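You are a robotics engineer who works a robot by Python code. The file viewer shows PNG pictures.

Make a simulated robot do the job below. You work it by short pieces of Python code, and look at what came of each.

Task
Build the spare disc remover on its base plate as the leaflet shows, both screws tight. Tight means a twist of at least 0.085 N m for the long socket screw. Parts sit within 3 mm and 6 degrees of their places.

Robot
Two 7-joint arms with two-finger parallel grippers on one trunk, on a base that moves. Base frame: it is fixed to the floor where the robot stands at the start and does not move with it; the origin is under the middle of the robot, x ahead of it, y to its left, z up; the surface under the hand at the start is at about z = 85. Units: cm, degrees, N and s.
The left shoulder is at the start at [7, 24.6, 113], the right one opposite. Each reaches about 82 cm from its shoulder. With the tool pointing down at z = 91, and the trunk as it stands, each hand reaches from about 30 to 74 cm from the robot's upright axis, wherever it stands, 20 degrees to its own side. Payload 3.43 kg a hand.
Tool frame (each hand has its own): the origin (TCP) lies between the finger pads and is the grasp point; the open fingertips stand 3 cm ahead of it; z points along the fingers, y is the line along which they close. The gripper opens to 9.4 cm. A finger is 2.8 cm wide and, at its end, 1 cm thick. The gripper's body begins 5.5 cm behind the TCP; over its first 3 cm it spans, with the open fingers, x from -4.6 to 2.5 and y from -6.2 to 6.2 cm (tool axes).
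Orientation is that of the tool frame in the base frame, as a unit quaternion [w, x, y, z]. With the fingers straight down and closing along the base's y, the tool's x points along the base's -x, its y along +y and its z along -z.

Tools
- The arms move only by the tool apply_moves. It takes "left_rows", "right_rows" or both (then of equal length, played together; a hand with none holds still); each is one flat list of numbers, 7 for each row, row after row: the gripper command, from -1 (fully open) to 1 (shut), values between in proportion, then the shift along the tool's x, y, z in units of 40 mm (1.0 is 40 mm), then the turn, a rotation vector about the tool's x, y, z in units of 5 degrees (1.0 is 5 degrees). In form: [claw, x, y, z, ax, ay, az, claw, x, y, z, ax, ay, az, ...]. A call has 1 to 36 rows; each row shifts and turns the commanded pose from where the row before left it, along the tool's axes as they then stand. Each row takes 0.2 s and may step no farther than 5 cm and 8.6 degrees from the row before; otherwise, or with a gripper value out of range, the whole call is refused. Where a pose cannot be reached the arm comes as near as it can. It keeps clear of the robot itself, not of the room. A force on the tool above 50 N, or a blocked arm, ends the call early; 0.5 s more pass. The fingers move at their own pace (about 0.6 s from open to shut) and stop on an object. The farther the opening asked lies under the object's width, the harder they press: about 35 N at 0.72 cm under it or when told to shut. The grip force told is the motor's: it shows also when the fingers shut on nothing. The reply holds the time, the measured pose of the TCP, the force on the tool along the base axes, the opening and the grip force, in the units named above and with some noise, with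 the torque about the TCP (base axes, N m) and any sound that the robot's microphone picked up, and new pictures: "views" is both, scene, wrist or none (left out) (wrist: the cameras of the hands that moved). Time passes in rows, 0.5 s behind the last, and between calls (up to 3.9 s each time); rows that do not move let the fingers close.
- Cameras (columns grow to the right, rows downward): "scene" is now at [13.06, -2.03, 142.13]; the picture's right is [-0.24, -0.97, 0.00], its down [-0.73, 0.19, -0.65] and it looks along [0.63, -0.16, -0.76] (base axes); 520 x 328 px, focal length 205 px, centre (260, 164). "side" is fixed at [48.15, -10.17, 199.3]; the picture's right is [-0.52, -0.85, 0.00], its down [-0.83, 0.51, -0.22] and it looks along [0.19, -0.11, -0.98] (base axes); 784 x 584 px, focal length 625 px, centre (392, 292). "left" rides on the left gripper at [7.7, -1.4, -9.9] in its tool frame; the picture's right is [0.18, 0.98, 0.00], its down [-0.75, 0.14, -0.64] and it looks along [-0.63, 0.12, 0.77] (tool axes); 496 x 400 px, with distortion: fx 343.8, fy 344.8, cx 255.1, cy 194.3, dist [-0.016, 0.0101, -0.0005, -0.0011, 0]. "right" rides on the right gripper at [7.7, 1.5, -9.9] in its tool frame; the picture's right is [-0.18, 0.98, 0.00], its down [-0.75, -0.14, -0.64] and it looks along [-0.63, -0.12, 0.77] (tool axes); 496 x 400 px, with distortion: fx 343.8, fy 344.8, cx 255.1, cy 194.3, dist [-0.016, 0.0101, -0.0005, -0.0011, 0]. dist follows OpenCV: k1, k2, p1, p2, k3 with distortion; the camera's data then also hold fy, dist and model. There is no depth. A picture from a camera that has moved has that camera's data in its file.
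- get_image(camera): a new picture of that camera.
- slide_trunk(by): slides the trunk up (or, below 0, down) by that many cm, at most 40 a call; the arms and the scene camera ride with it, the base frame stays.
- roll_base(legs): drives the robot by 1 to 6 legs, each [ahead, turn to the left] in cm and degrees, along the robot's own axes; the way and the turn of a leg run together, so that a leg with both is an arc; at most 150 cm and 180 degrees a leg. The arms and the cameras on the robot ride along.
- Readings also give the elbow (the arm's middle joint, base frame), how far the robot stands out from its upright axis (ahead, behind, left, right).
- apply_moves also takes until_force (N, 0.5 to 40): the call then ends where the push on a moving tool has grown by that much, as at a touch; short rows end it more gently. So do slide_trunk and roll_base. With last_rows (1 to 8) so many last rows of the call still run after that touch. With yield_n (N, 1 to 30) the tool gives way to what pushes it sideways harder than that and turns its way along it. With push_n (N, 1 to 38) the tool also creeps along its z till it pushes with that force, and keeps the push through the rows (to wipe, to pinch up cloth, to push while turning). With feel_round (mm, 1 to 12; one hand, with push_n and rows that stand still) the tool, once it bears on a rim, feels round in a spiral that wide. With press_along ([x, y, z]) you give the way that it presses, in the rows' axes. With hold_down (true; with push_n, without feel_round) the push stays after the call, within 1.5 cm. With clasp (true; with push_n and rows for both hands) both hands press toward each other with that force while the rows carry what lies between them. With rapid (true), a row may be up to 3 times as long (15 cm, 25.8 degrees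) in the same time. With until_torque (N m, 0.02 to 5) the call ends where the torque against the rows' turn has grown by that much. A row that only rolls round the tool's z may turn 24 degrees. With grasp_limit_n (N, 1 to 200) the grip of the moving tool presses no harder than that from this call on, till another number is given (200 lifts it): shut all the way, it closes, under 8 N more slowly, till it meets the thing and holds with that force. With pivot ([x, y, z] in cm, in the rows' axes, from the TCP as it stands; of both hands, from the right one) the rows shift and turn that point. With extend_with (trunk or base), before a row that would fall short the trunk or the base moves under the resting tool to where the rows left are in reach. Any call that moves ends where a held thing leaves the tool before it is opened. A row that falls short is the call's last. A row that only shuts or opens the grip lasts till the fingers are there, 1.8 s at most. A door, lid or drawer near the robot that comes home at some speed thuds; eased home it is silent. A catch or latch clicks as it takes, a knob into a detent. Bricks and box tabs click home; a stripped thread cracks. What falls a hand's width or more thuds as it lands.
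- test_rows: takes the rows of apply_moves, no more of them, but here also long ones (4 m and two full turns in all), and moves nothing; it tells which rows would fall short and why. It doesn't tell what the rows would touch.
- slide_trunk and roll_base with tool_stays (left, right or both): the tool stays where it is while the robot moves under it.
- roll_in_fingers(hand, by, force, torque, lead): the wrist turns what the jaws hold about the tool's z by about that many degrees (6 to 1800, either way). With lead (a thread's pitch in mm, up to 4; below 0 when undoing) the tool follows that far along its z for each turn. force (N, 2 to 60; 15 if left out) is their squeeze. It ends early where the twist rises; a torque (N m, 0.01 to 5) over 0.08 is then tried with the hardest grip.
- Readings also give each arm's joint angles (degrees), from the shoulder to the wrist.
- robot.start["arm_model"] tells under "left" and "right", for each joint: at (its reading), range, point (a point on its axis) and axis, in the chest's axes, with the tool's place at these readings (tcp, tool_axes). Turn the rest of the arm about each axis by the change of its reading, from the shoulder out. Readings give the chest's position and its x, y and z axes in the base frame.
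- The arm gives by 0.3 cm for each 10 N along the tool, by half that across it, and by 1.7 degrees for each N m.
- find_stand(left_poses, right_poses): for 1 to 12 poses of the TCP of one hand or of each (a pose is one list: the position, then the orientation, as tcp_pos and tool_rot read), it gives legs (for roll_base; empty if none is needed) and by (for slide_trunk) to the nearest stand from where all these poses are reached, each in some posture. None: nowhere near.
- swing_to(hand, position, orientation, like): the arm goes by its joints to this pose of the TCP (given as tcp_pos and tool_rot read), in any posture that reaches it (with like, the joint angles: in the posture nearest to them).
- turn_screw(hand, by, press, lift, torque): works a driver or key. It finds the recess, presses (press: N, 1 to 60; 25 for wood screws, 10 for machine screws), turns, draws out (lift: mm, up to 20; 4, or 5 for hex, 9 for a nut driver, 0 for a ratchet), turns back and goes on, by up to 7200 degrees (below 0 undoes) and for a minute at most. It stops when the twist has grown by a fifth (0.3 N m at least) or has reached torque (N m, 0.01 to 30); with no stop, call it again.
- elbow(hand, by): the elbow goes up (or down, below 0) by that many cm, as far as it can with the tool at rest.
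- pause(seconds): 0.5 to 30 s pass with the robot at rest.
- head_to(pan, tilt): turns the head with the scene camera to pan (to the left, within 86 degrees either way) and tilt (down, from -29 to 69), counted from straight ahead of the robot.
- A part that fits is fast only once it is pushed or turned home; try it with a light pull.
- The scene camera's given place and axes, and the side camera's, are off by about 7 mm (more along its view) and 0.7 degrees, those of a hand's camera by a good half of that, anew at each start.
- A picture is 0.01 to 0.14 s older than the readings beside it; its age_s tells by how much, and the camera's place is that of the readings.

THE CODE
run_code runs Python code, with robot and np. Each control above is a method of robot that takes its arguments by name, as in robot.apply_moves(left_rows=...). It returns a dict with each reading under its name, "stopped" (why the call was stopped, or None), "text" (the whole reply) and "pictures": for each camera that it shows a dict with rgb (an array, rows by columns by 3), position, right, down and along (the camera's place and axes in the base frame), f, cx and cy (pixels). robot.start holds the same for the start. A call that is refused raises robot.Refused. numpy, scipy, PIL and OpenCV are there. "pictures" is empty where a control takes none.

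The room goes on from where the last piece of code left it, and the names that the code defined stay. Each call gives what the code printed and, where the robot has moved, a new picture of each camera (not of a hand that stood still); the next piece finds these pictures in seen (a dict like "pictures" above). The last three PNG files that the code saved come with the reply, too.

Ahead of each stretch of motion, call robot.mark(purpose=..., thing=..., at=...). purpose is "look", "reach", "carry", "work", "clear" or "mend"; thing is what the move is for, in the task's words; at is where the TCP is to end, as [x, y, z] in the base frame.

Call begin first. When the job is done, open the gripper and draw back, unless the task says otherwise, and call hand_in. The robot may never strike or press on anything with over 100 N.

Request:
begin()

```text
The code runs in /workdir/runs/start0.
time_s: 0.0
left_tcp_pos: [45.28, 16.9, 114.08]
left_tool_rot: [0.0, 0.0, 1.0, 0.0]
left_force: [0.5, 0.0, 0.2]
left_torque: [0.02, 0.0, 0.01]
left_gripper_width: 9.4
left_grip_force: 0.0
left_joint angles: [157.1, 30.6, 40.8, 102.1, -8.5, -97.3, 71.3]
left_elbow: [18.85, 37.7, 136.14]
right_tcp_pos: [36.83, -20.95, 115.54]
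right_tool_rot: [0.001, -0.001, 1.0, 0.001]
right_force: [0.1, -0.2, -0.7]
right_torque: [0.01, 0.03, 0.01]
right_gripper_width: 9.42
right_grip_force: 0.0
right_joint angles: [165.8, 50.0, 45.4, 119.0, -8.5, -110.2, 86.0]
right_elbow: [14.07, -45.27, 131.87]
trunk travel left (down, up): [-71.0, 13.0]
robot x, y, heading: [-0.23, 0.1, 0.0]
stands out: [50.9, 27.2, 45.5, 53.3]
chest position: [0.06, -0.09, 113.05]
chest axes: [[1.0, 0.0, -0.0001], [0.0, 1.0, 0.0], [0.0001, 0.0, 1.0]]
head pan, tilt: [-14.2, 49.3]
at 0 s; pictures: scene, right, left, side
```

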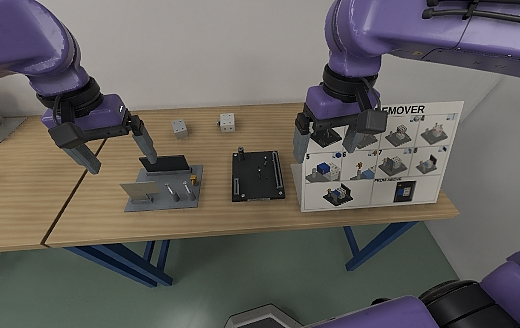

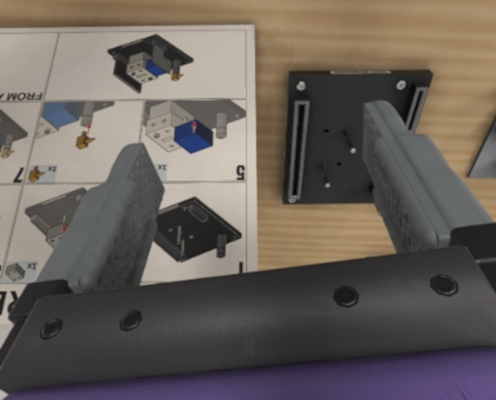

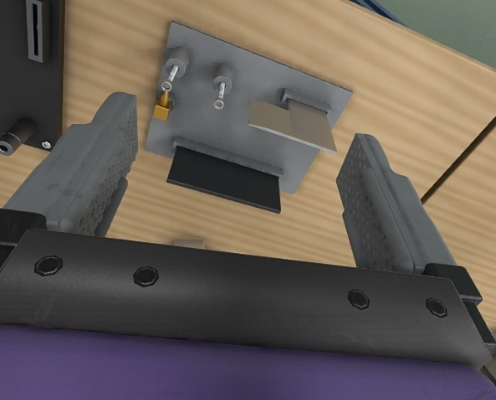

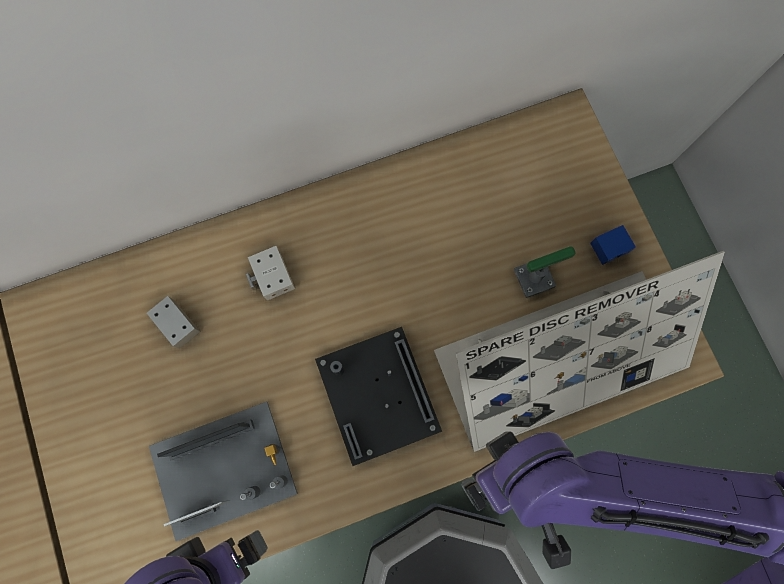

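```python
from PIL import Image
import cv2, os
print(robot.start.keys())
print(robot.start['text'])
print(robot.start['arm_model'])
P=robot.start['pictures']
for k,v in P.items():
    print(k,{a:(b if a!='rgb' else b.shape) for a,b in v.items()})
def crop(pic,box,s,name,rot=0):
    rgb=pic['rgb'] if isinstance(pic,dict) else pic
    x0,y0,x1,y1=box
    im=Image.fromarray(rgb[y0:y1,x0:x1].astype(np.uint8)).resize((int((x1-x0)*s),int((y1-y0)*s)),Image.LANCZOS)
    if rot: im=im.rotate(rot,expand=True)
    im.save(name)
crop(P['side'],(430,210,740,460),4,'a.png')
crop(P['side'],(130,220,460,560),3.5,'b.png')
crop(P['right'],(0,0,496,400),2.5,'c.png',180)
```

```text
dict_keys(['stopped', 'text', 'time_s', 'left_tcp_pos', 'left_tool_rot', 'left_force', 'left_torque', 'left_gripper_width', 'left_grip_force', 'left_joint angles', 'left_elbow', 'right_tcp_pos', 'right_tool_rot', 'right_force', 'right_torque', 'right_gripper_width', 'right_grip_force', 'right_joint angles', 'right_elbow', 'trunk travel left (down, up)', 'robot x, y, heading', 'stands out', 'chest position', 'chest axes', 'head pan, tilt', 'pictures', 'arm_model'])
time_s: 0.0
left_tcp_pos: [45.28, 16.9, 114.08]
left_tool_rot: [0.0, 0.0, 1.0, 0.0]
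left_force: [0.5, 0.0, 0.2]
left_torque: [0.02, 0.0, 0.01]
left_gripper_width: 9.4
left_grip_force: 0.0
left_joint angles: [157.1, 30.6, 40.8, 102.1, -8.5, -97.3, 71.3]
left_elbow: [18.85, 37.7, 136.14]
right_tcp_pos: [36.83, -20.95, 115.54]
right_tool_rot: [0.001, -0.001, 1.0, 0.001]
right_force: [0.1, -0.2, -0.7]
right_torque: [0.01, 0.03, 0.01]
right_gripper_width: 9.42
right_grip_force: 0.0
right_joint angles: [165.8, 50.0, 45.4, 119.0, -8.5, -110.2, 86.0]
right_elbow: [14.07, -45.27, 131.87]
trunk travel left (down, up): [-71.0, 13.0]
robot x, y, heading: [-0.23, 0.1, 0.0]
stands out: [50.9, 27.2, 45.5, 53.3]
chest position: [0.06, -0.09, 113.05]
chest axes: [[1.0, 0.0, -0.0001], [0.0, 1.0, 0.0], [0.0001, 0.0, 1.0]]
head pan, tilt: [-14.2, 49.3]
{'left': {'at': [157.08, 30.65, 40.83, 102.14, -8.53, -97.28, 71.32], 'range': [[-66.0, 170.0], [-23.0, 147.0], [-147.0, 147.0], [2.0, 144.0], [-164.0, 164.0], [-164.0, 164.0], [-172.0, 172.0]], 'point': [[6.99, 17.71, 0.01], [6.99, 24.63, 0.01], [9.9, 29.06, 6.89], [19.14, 37.72, 22.99], [28.52, 31.82, 23.64], [45.3, 16.87, 20.12], [45.3, 16.87, 14.62]], 'axis': [[0.0, -1.0, 0.0], [-0.9211, 0.0, 0.3893], [-0.3349, -0.5098, -0.7924], [0.452, 0.6509, -0.6099], [-0.7378, 0.6571, 0.1545], [-0.8205, -0.2776, 0.4996], [-0.0007, 0.0002, 1.0]], 'slides': [False, False, False, False, False, False, False], 'tcp': [45.31, 16.87, 1.12], 'tool_axes': [[-1.0, -0.0004, -0.0007], [-0.0004, 1.0, -0.0002], [0.0007, -0.0002, -1.0]]}, 'right': {'at': [165.82, 50.02, 45.37, 118.96, -8.53, -110.19, 86.0], 'range': [[-66.0, 170.0], [-23.0, 147.0], [-147.0, 147.0], [2.0, 144.0], [-164.0, 164.0], [-164.0, 164.0], [-172.0, 172.0]], 'point': [[6.99, -17.7, 0.01], [6.99, -24.62, 0.01], [8.35, -31.28, 5.42], [13.96, -45.45, 19.1], [22.35, -38.53, 21.35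], [36.83, -21.0, 21.59], [36.84, -20.99, 16.09]], 'axis': [[0.0, -1.0, 0.0], [0.9696, 0.0, -0.2448], [0.1573, -0.7663, 0.623], [-0.5582, 0.4514, 0.6961], [0.6367, 0.7711, 0.0105], [0.8648, -0.0585, -0.4987], [0.0017, 0.0011, -1.0]], 'slides': [False, False, False, False, False, False, False], 'tcp': [36.86, -20.97, 2.59], 'tool_axes': [[-1.0, -0.0014, -0.0017], [-0.0014, 1.0, 0.0011], [0.0017, 0.0011, -1.0]]}}
scene {'position': array([ 13.06,  -2.03, 142.13]), 'right': array([-0.245 , -0.9695,  0.    ]), 'down': array([-0.735 ,  0.1857, -0.6522]), 'along': array([ 0.6323, -0.1598, -0.7581]), 'f': 205.0, 'cx': 260.0, 'cy': 164.0, 'age_s': 0.029, 'rgb': (328, 520, 3)}
right {'position': array([ 29.12, -19.61, 125.47]), 'right': array([0.1821, 0.9833, 0.0014]), 'down': array([ 0.7529, -0.1404,  0.643 ]), 'along': array([ 0.6325, -0.116 , -0.7659]), 'f': 343.8, 'cx': 255.1, 'cy': 194.3, 'fy': 344.8, 'dist': array([-0.016 ,  0.0101, -0.0005, -0.0011,  0.    ]), 'model': 'radial', 'age_s': 0.042, 'rgb': (400, 496, 3)}
left {'position': array([ 37.53,  15.42, 123.95]), 'right': array([-0.1847,  0.9828,  0.001 ]), 'down': array([0.7522, 0.1407, 0.6436]), 'along': array([ 0.6324,  0.1196, -0.7653]), 'f': 343.8, 'cx': 255.1, 'cy': 194.3, 'fy': 344.8, 'dist': array([-0.016 ,  0.0101, -0.0005, -0.0011,  0.    ]), 'model': 'radial', 'age_s': 0.02, 'rgb': (400, 496, 3)}
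side {'position': array([ 48.15, -10.17, 199.3 ]), 'right': array([-0.5215, -0.8533,  0.    ]), 'down': array([-0.8324,  0.5087, -0.2199]), 'along': array([ 0.1877, -0.1147, -0.9755]), 'f': 624.7, 'cx': 392.0, 'cy': 292.0, 'age_s': 0.097, 'rgb': (584, 784, 3)}
at 0 s; pictures: a.png, b.png, c.png
```

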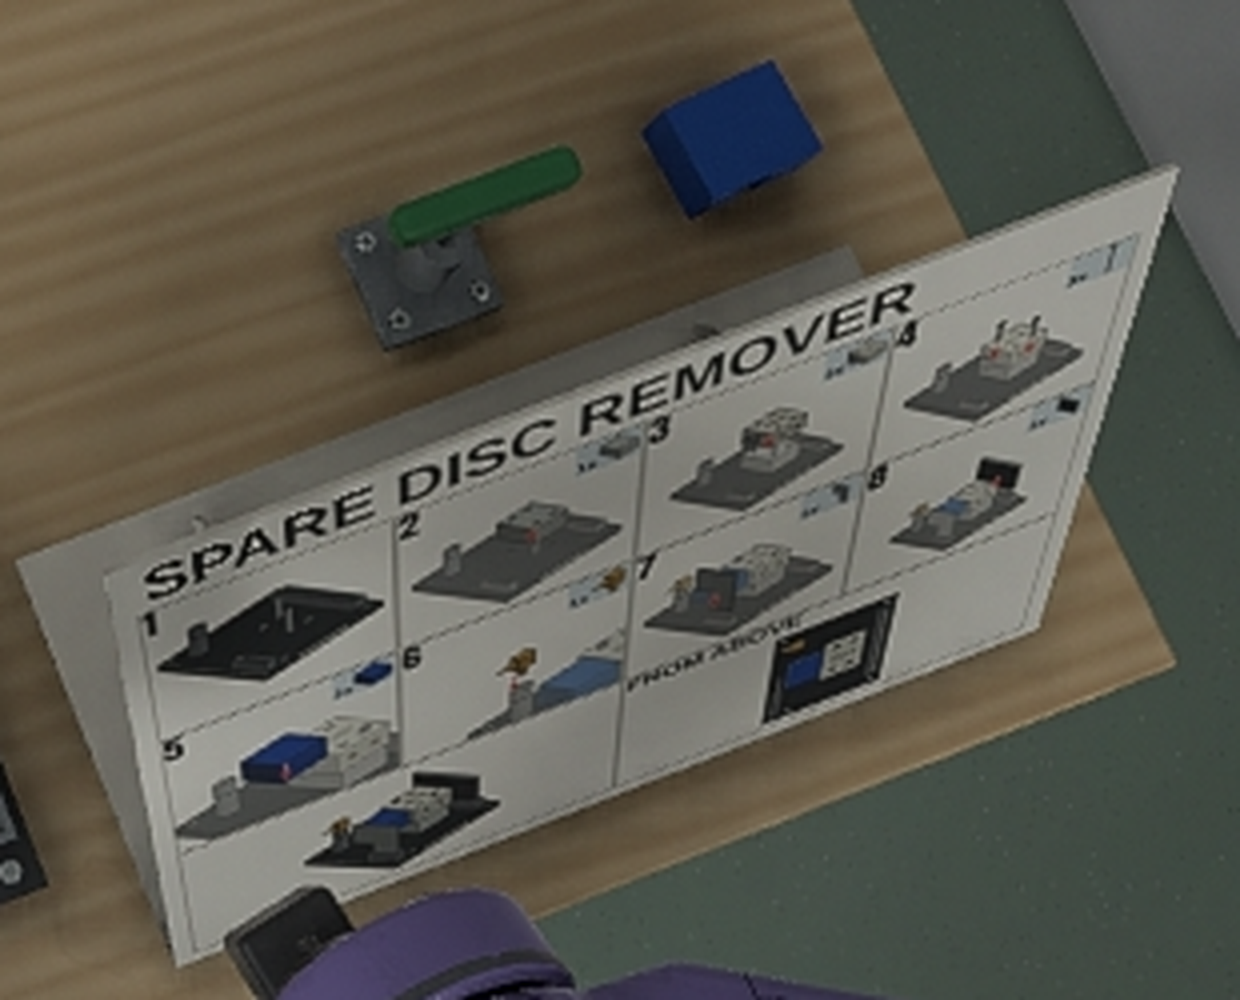

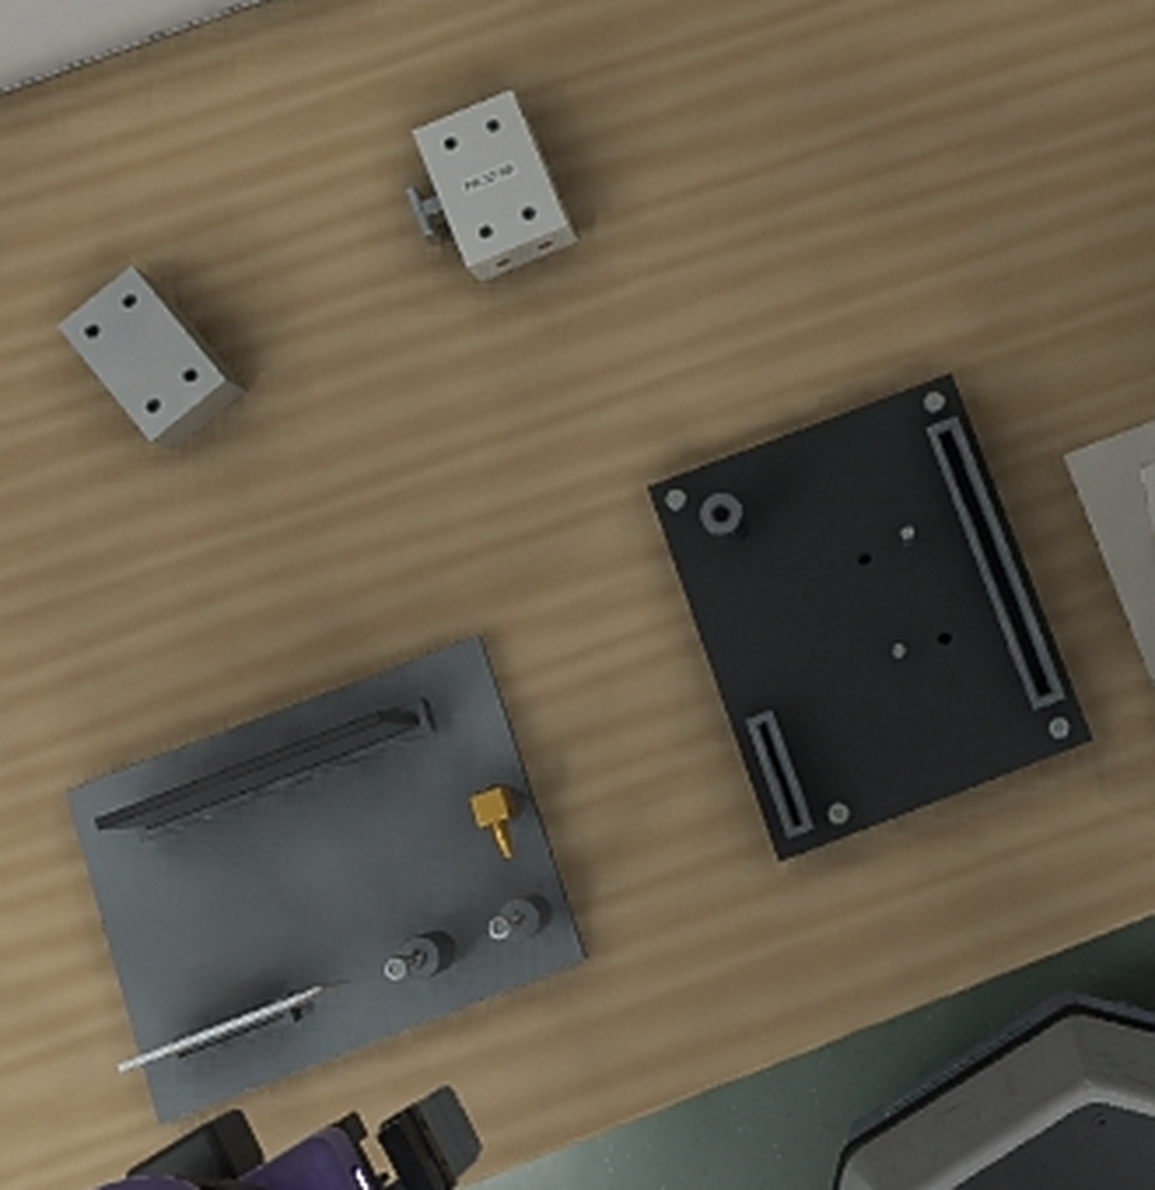

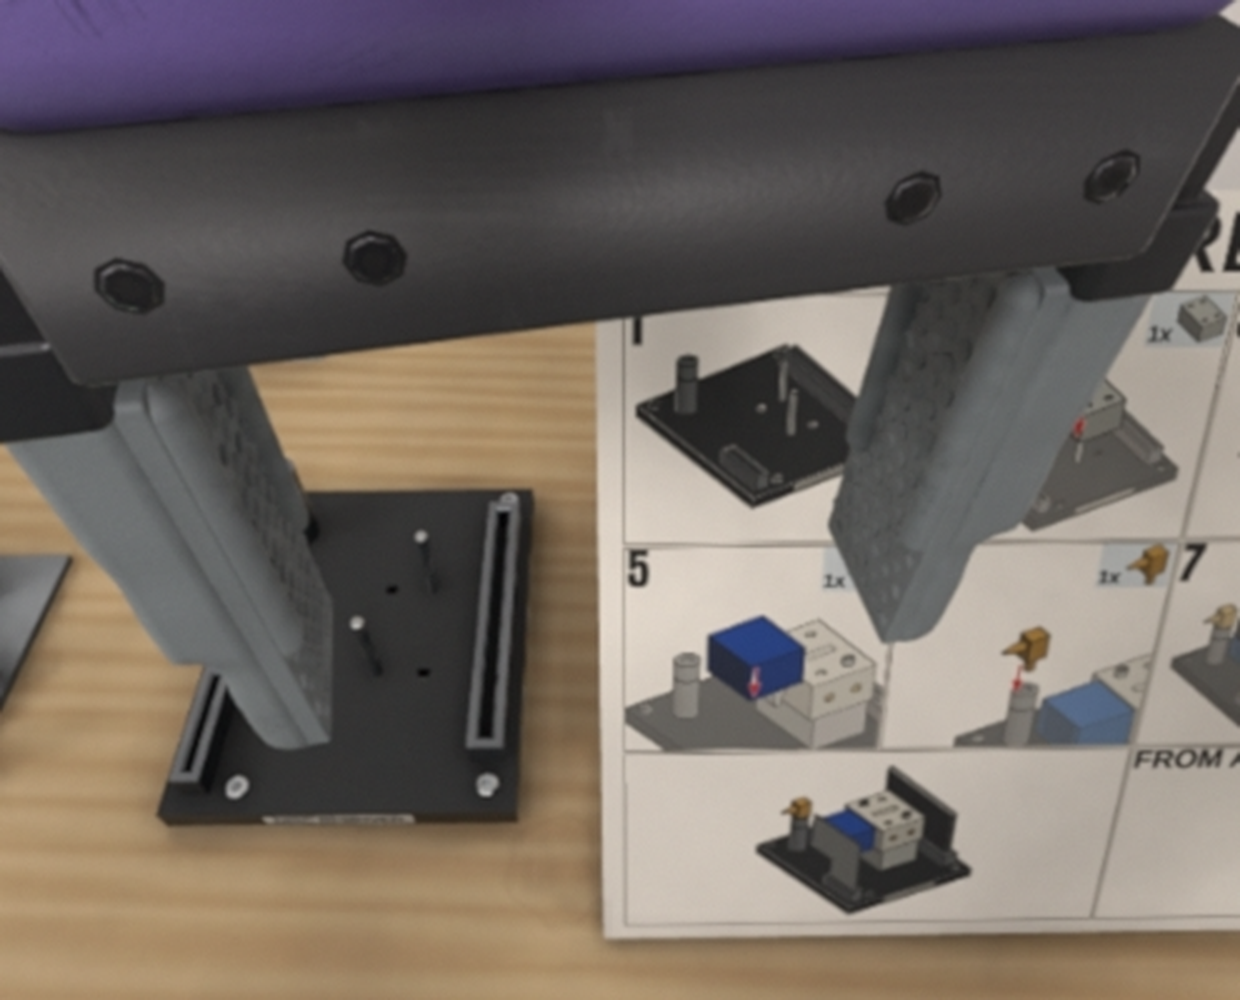

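```python
import time
def avg(cam,n=6):
    acc=None
    for i in range(n):
        r=robot.get_image(camera=cam)
        p=r['pictures'][cam]
        acc=p['rgb'].astype(float) if acc is None else acc+p['rgb']
    p=dict(p); p['rgb']=np.clip(acc/n,0,255).astype(np.uint8); p['f32']=acc/n
    return p
t=time.time()
A={c:avg(c) for c in ['scene','side','left','right']}
print(time.time()-t)
print(robot.get_image(camera='scene')['text'])
crop(A['scene'],(280,90,480,220),6,'a.png')
crop(A['scene'],(110,100,300,220),6,'b.png')
crop(A['left'],(0,0,400,260),3,'c.png',180)
```

```text
7.518633842468262
taken
at 0 s; pictures: a.png, b.png, c.png
```

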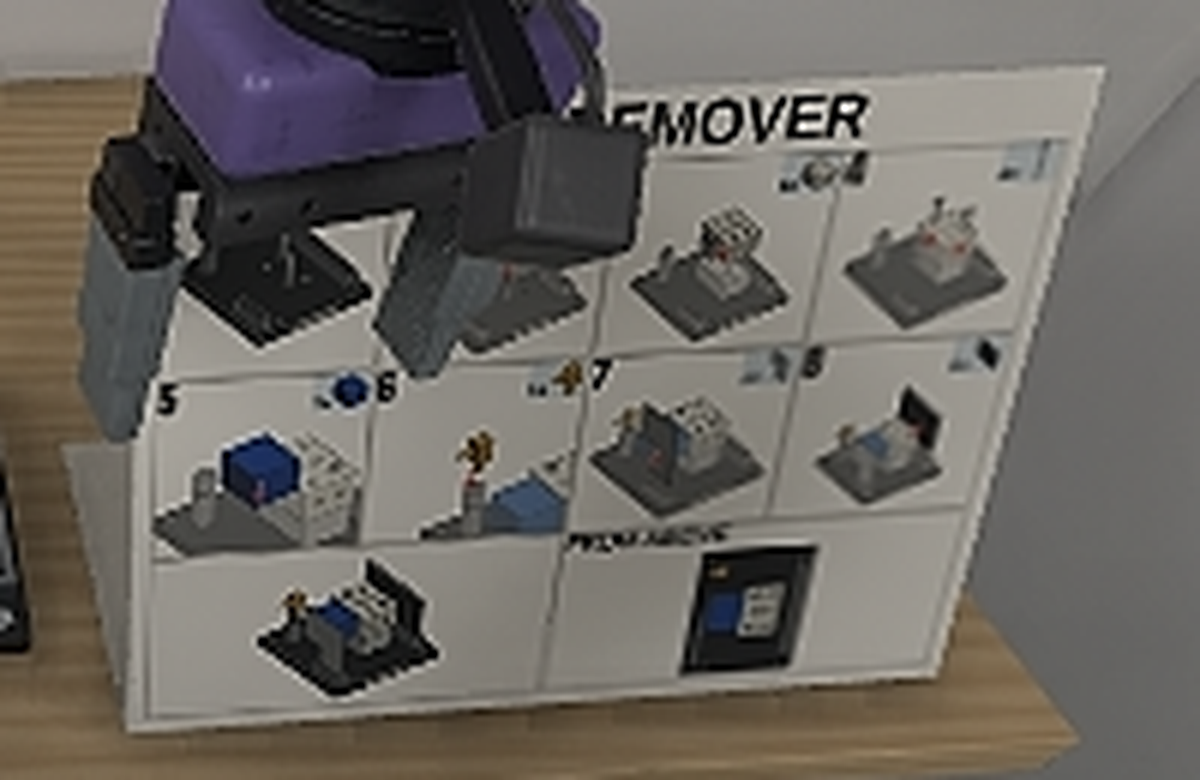

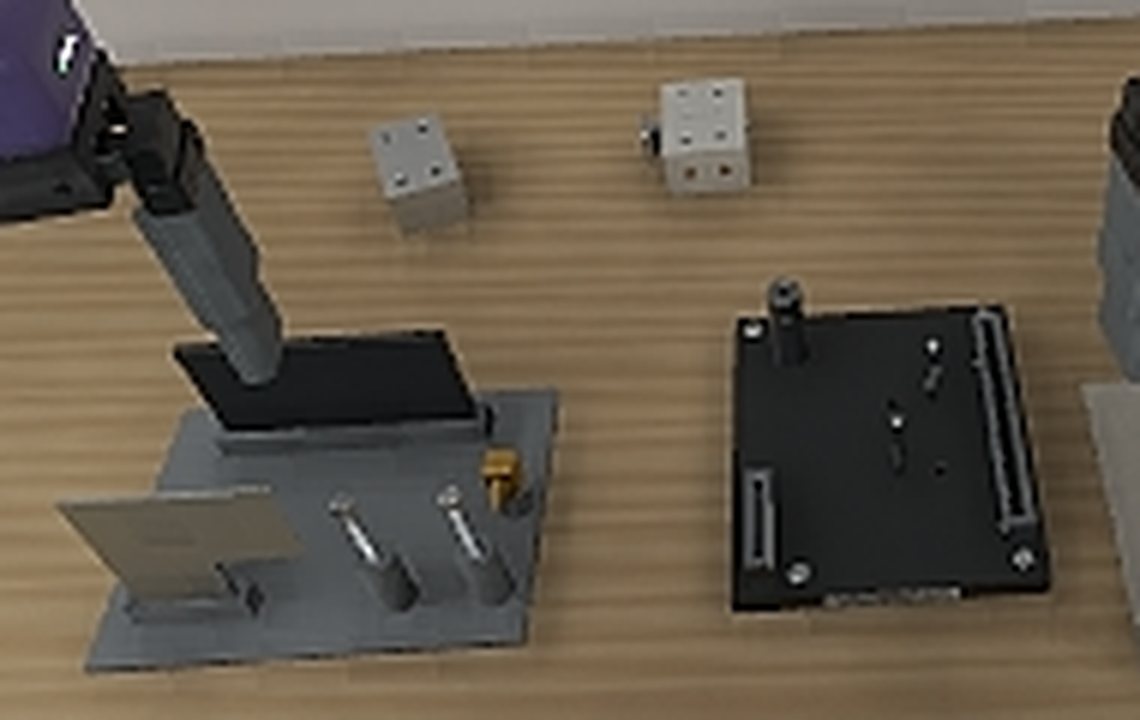

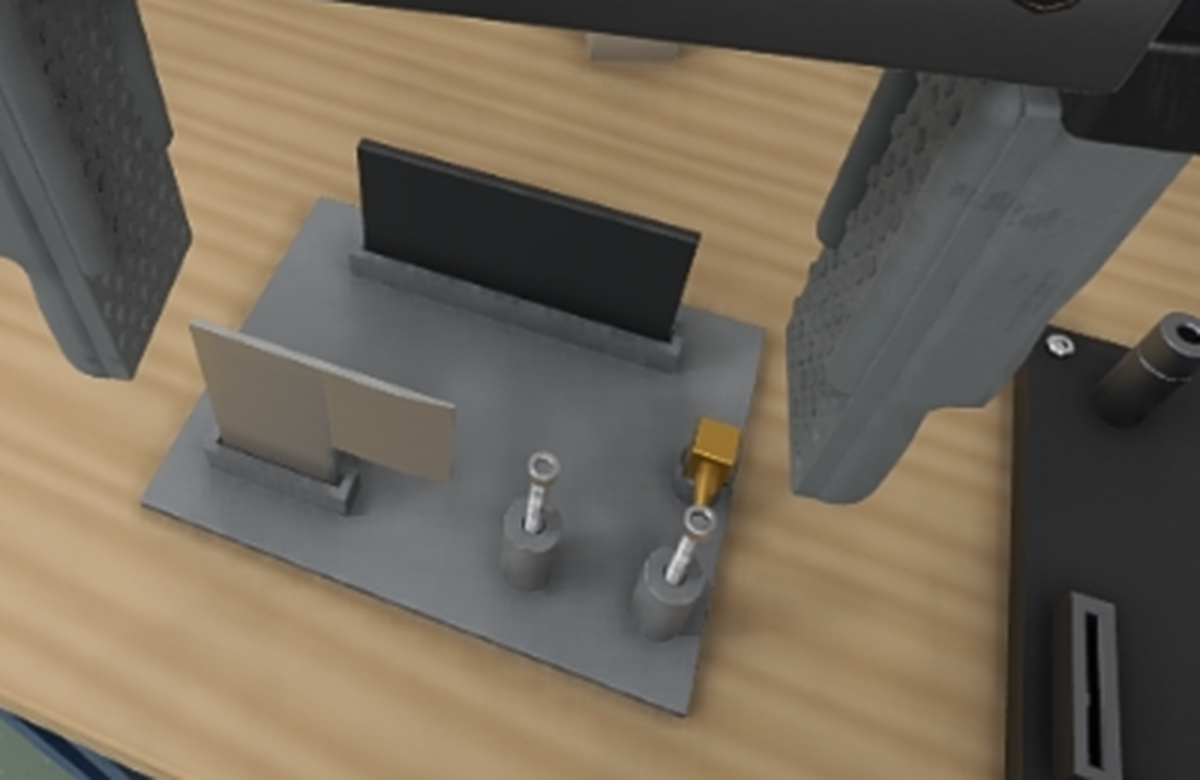

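```python
from scipy.spatial.transform import Rotation as Rot
from scipy.optimize import least_squares
np.set_printoptions(precision=3,suppress=True)
def camR(p):
    M=np.array([p['right'],p['down'],p['along']],float)
    u,_,vt=np.linalg.svd(M); return u@vt
def camK(p): return np.array([[p['f'],0,p['cx']],[0,p.get('fy',p['f']),p['cy']],[0,0,1.]])
def ray(p,u,v):
    if 'dist' in p:
        x,y=cv2.undistortPoints(np.array([[[u,v]]],float),camK(p),np.array(p['dist'],float))[0,0]
    else: x,y=(u-p['cx'])/p['f'],(v-p['cy'])/p['f']
    d=camR(p).T@np.array([x,y,1.]); return np.array(p['position'],float),d/np.linalg.norm(d)
def onz(p,u,v,z):
    o,d=ray(p,u,v); return o+d*(z-o[2])/d[2]
def proj(p,X):
    X=np.atleast_2d(np.array(X,float)); c=(X-p['position'])@camR(p).T
    uv,_=cv2.projectPoints(c,np.zeros(3),np.zeros(3),camK(p),np.array(p.get('dist',np.zeros(5)),float))
    return uv[:,0,:]
def tri(obs):
    M=np.zeros((3,3));b=np.zeros(3);L=[]
    for p,u,v in obs:
        o,d=ray(p,u,v);Q=np.eye(3)-np.outer(d,d);M+=Q;b+=Q@o;L.append((o,Q))
    X=np.linalg.solve(M,b); return X,[round(float(np.linalg.norm(Q@(X-o))),2) for o,Q in L]
from PIL import ImageDraw
def gcrop(pic,box,s,name,step=10,gamma=1.0,pts=None,lines=None):
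    rgb=pic['rgb'] if isinstance(pic,dict) else pic
    x0,y0,x1,y1=box
    a=rgb[y0:y1,x0:x1].astype(float)/255
    a=(np.clip(a,0,1)**gamma*255).astype(np.uint8)
    im=Image.fromarray(a).resize((int(a.shape[1]*s),int(a.shape[0]*s)),Image.BICUBIC)
    d=ImageDraw.Draw(im)
    T=lambda u,v:((u-x0+.5)*s,(v-y0+.5)*s)
    for x in range((x0+step-1)//step*step,x1,step):
        X=T(x,0)[0]; d.line([(X,0),(X,8)],fill=(255,255,0)); d.text((X+2,8),str(x),fill=(255,255,0))
        for y in range((y0+step-1)//step*step,y1,step):
            Y=T(0,y)[1]; d.ellipse([X-1,Y-1,X+1,Y+1],fill=(0,255,255))
    for y in range((y0+step-1)//step*step,y1,step):
        Y=T(0,y)[1]; d.line([(0,Y),(8,Y)],fill=(255,255,0)); d.text((10,Y-5),str(y),fill=(255,255,0))
    if pts is not None:
        for u,v in pts:
            X,Y=T(u,v); d.line([(X-5,Y),(X+5,Y)],fill=(255,0,0)); d.line([(X,Y-5),(X,Y+5)],fill=(255,0,0))
    if lines is not None:
        for L in lines:
            d.line([T(u,v) for u,v in L],fill=(255,0,0))
    im.save(name)
gcrop(A['side'],(305,315,455,475),7,'a.png',gamma=.7)
gcrop(A['side'],(135,235,305,355),7,'b.png')
gcrop(A['side'],(500,215,650,310),8,'c.png',gamma=.7)
```

```text
at 0 s; pictures: a.png, b.png, c.png
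```

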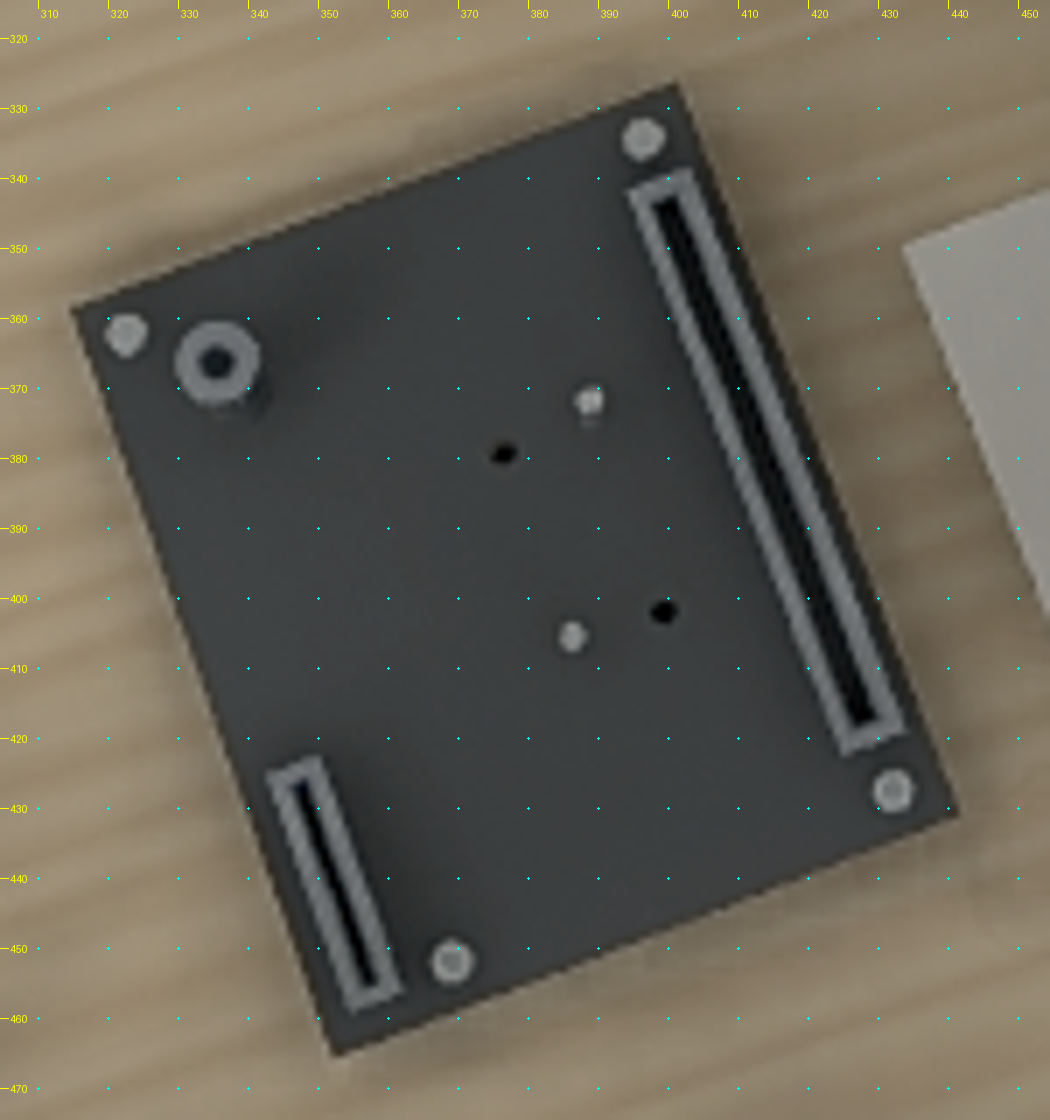

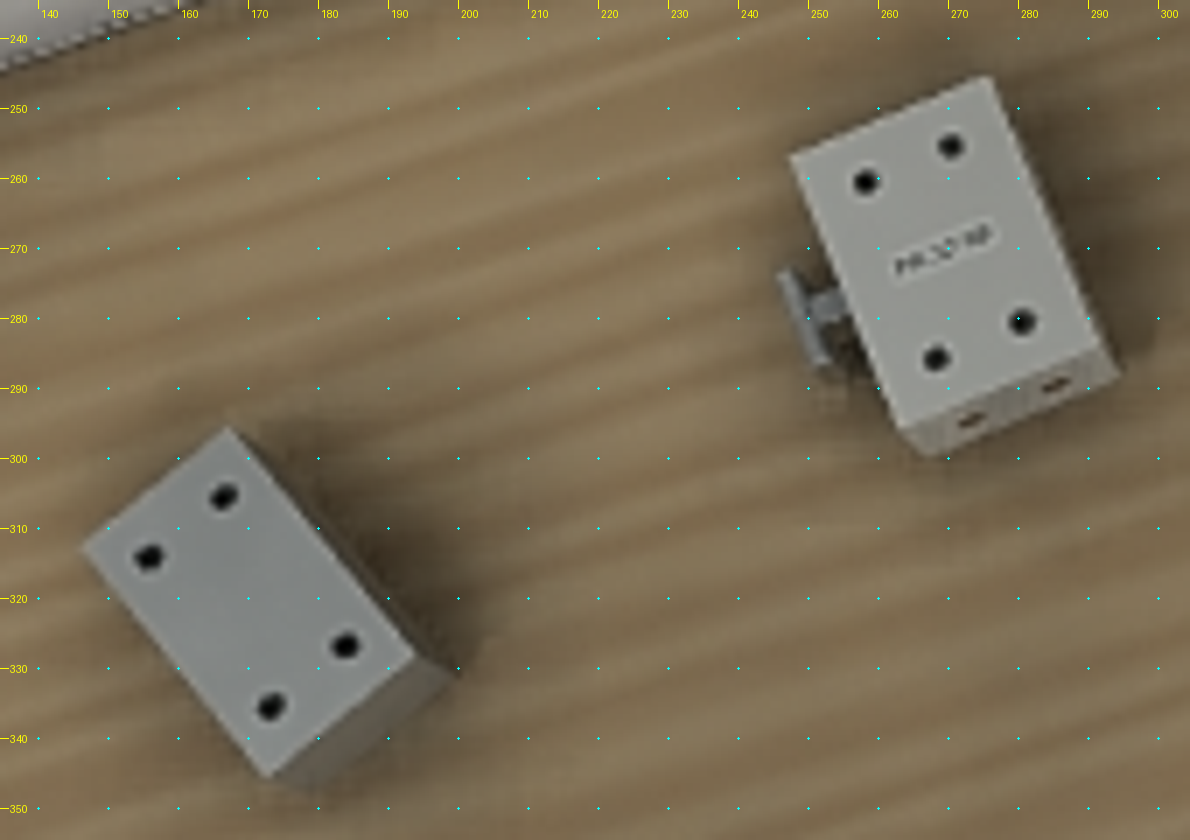

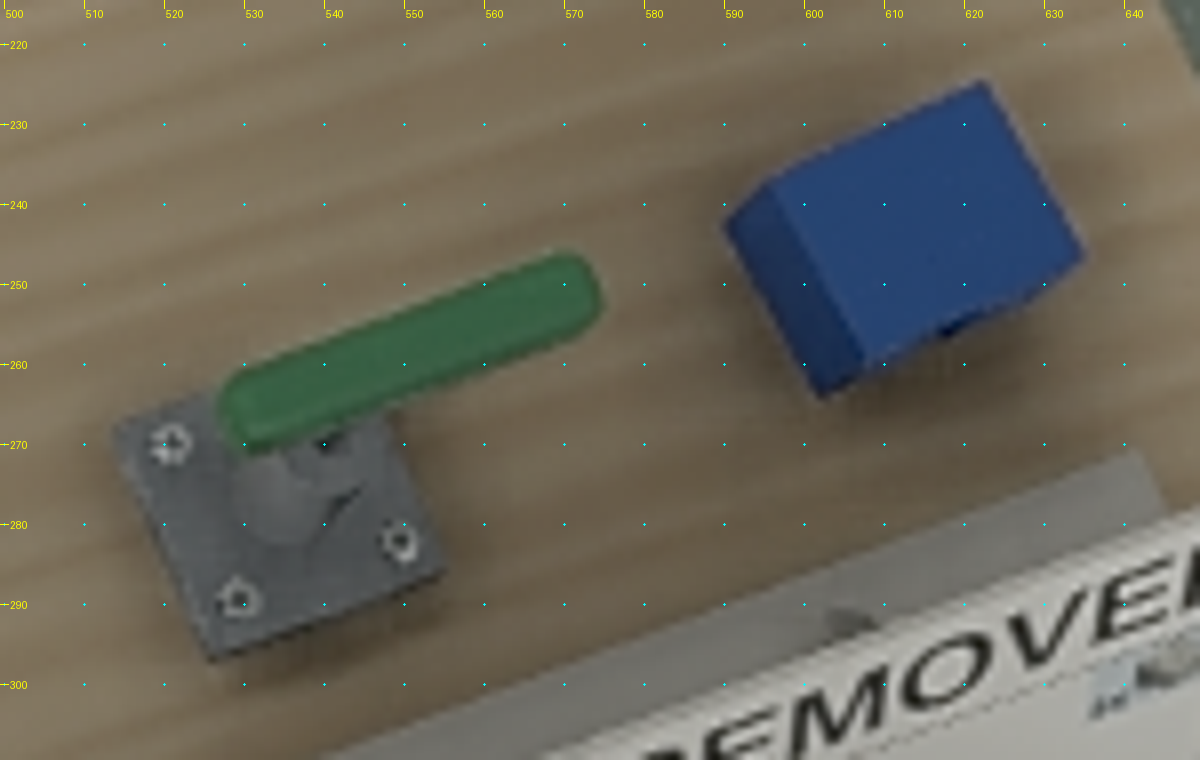

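```python
gcrop(A['right'],(275,60,445,215),7,'a.png',gamma=.6)
gcrop(A['left'],(135,10,365,220),5,'b.png',gamma=.8)
gcrop(A['side'],(140,395,305,545),7,'c.png',gamma=.7)
```

```text
at 0 s; pictures: a.png, b.png, c.png
```

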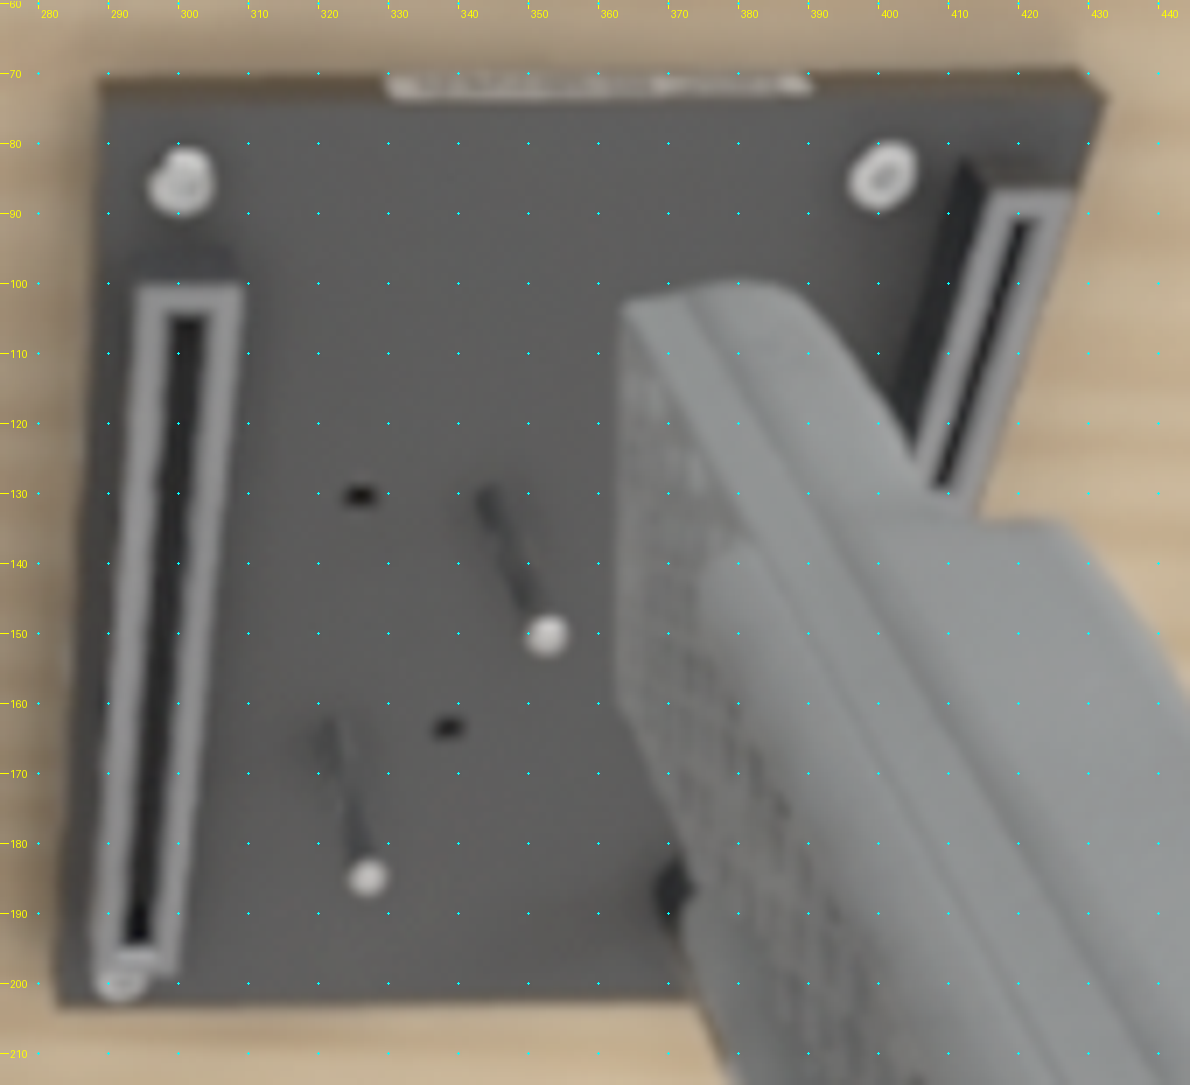

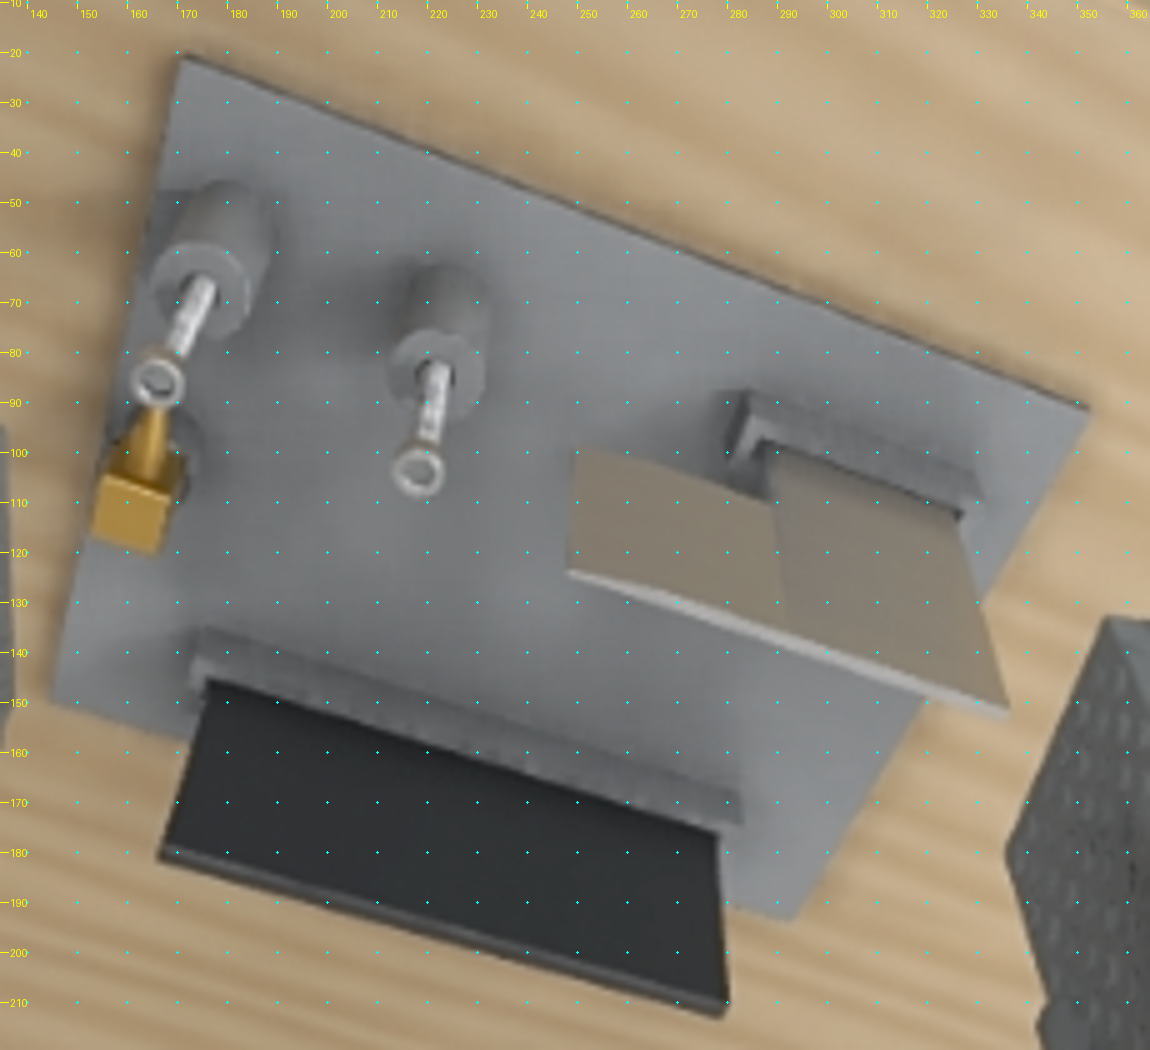

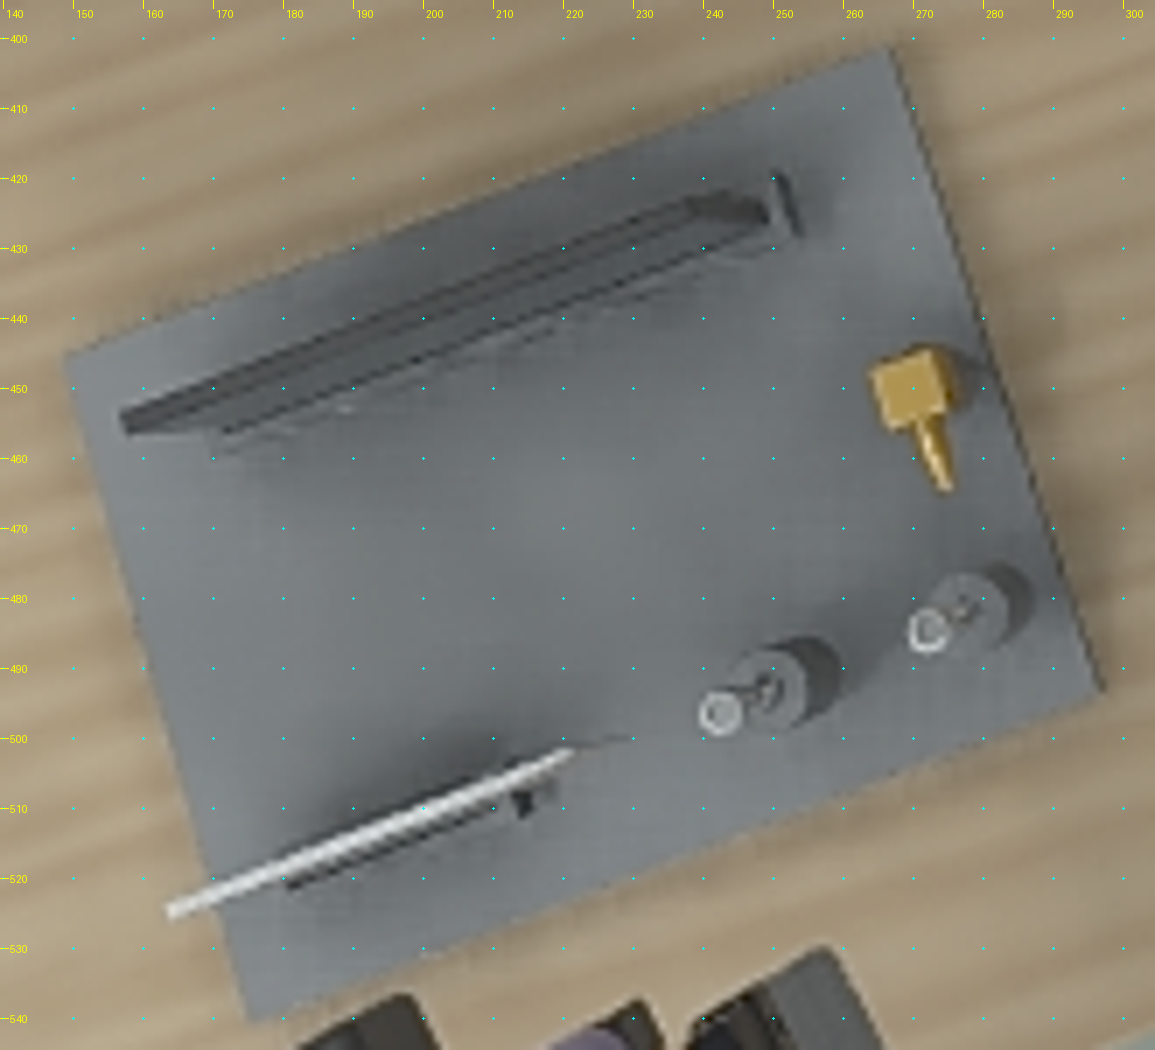

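```python
gcrop(A['scene'],(205,105,300,210),11,'a.png',gamma=.6)
gcrop(A['scene'],(112,112,210,218),11,'b.png',gamma=.8)
gcrop(A['left'],(0,0,100,170),6,'c.png',gamma=.7)
```

```text
at 0 s; pictures: a.png, b.png, c.png
```

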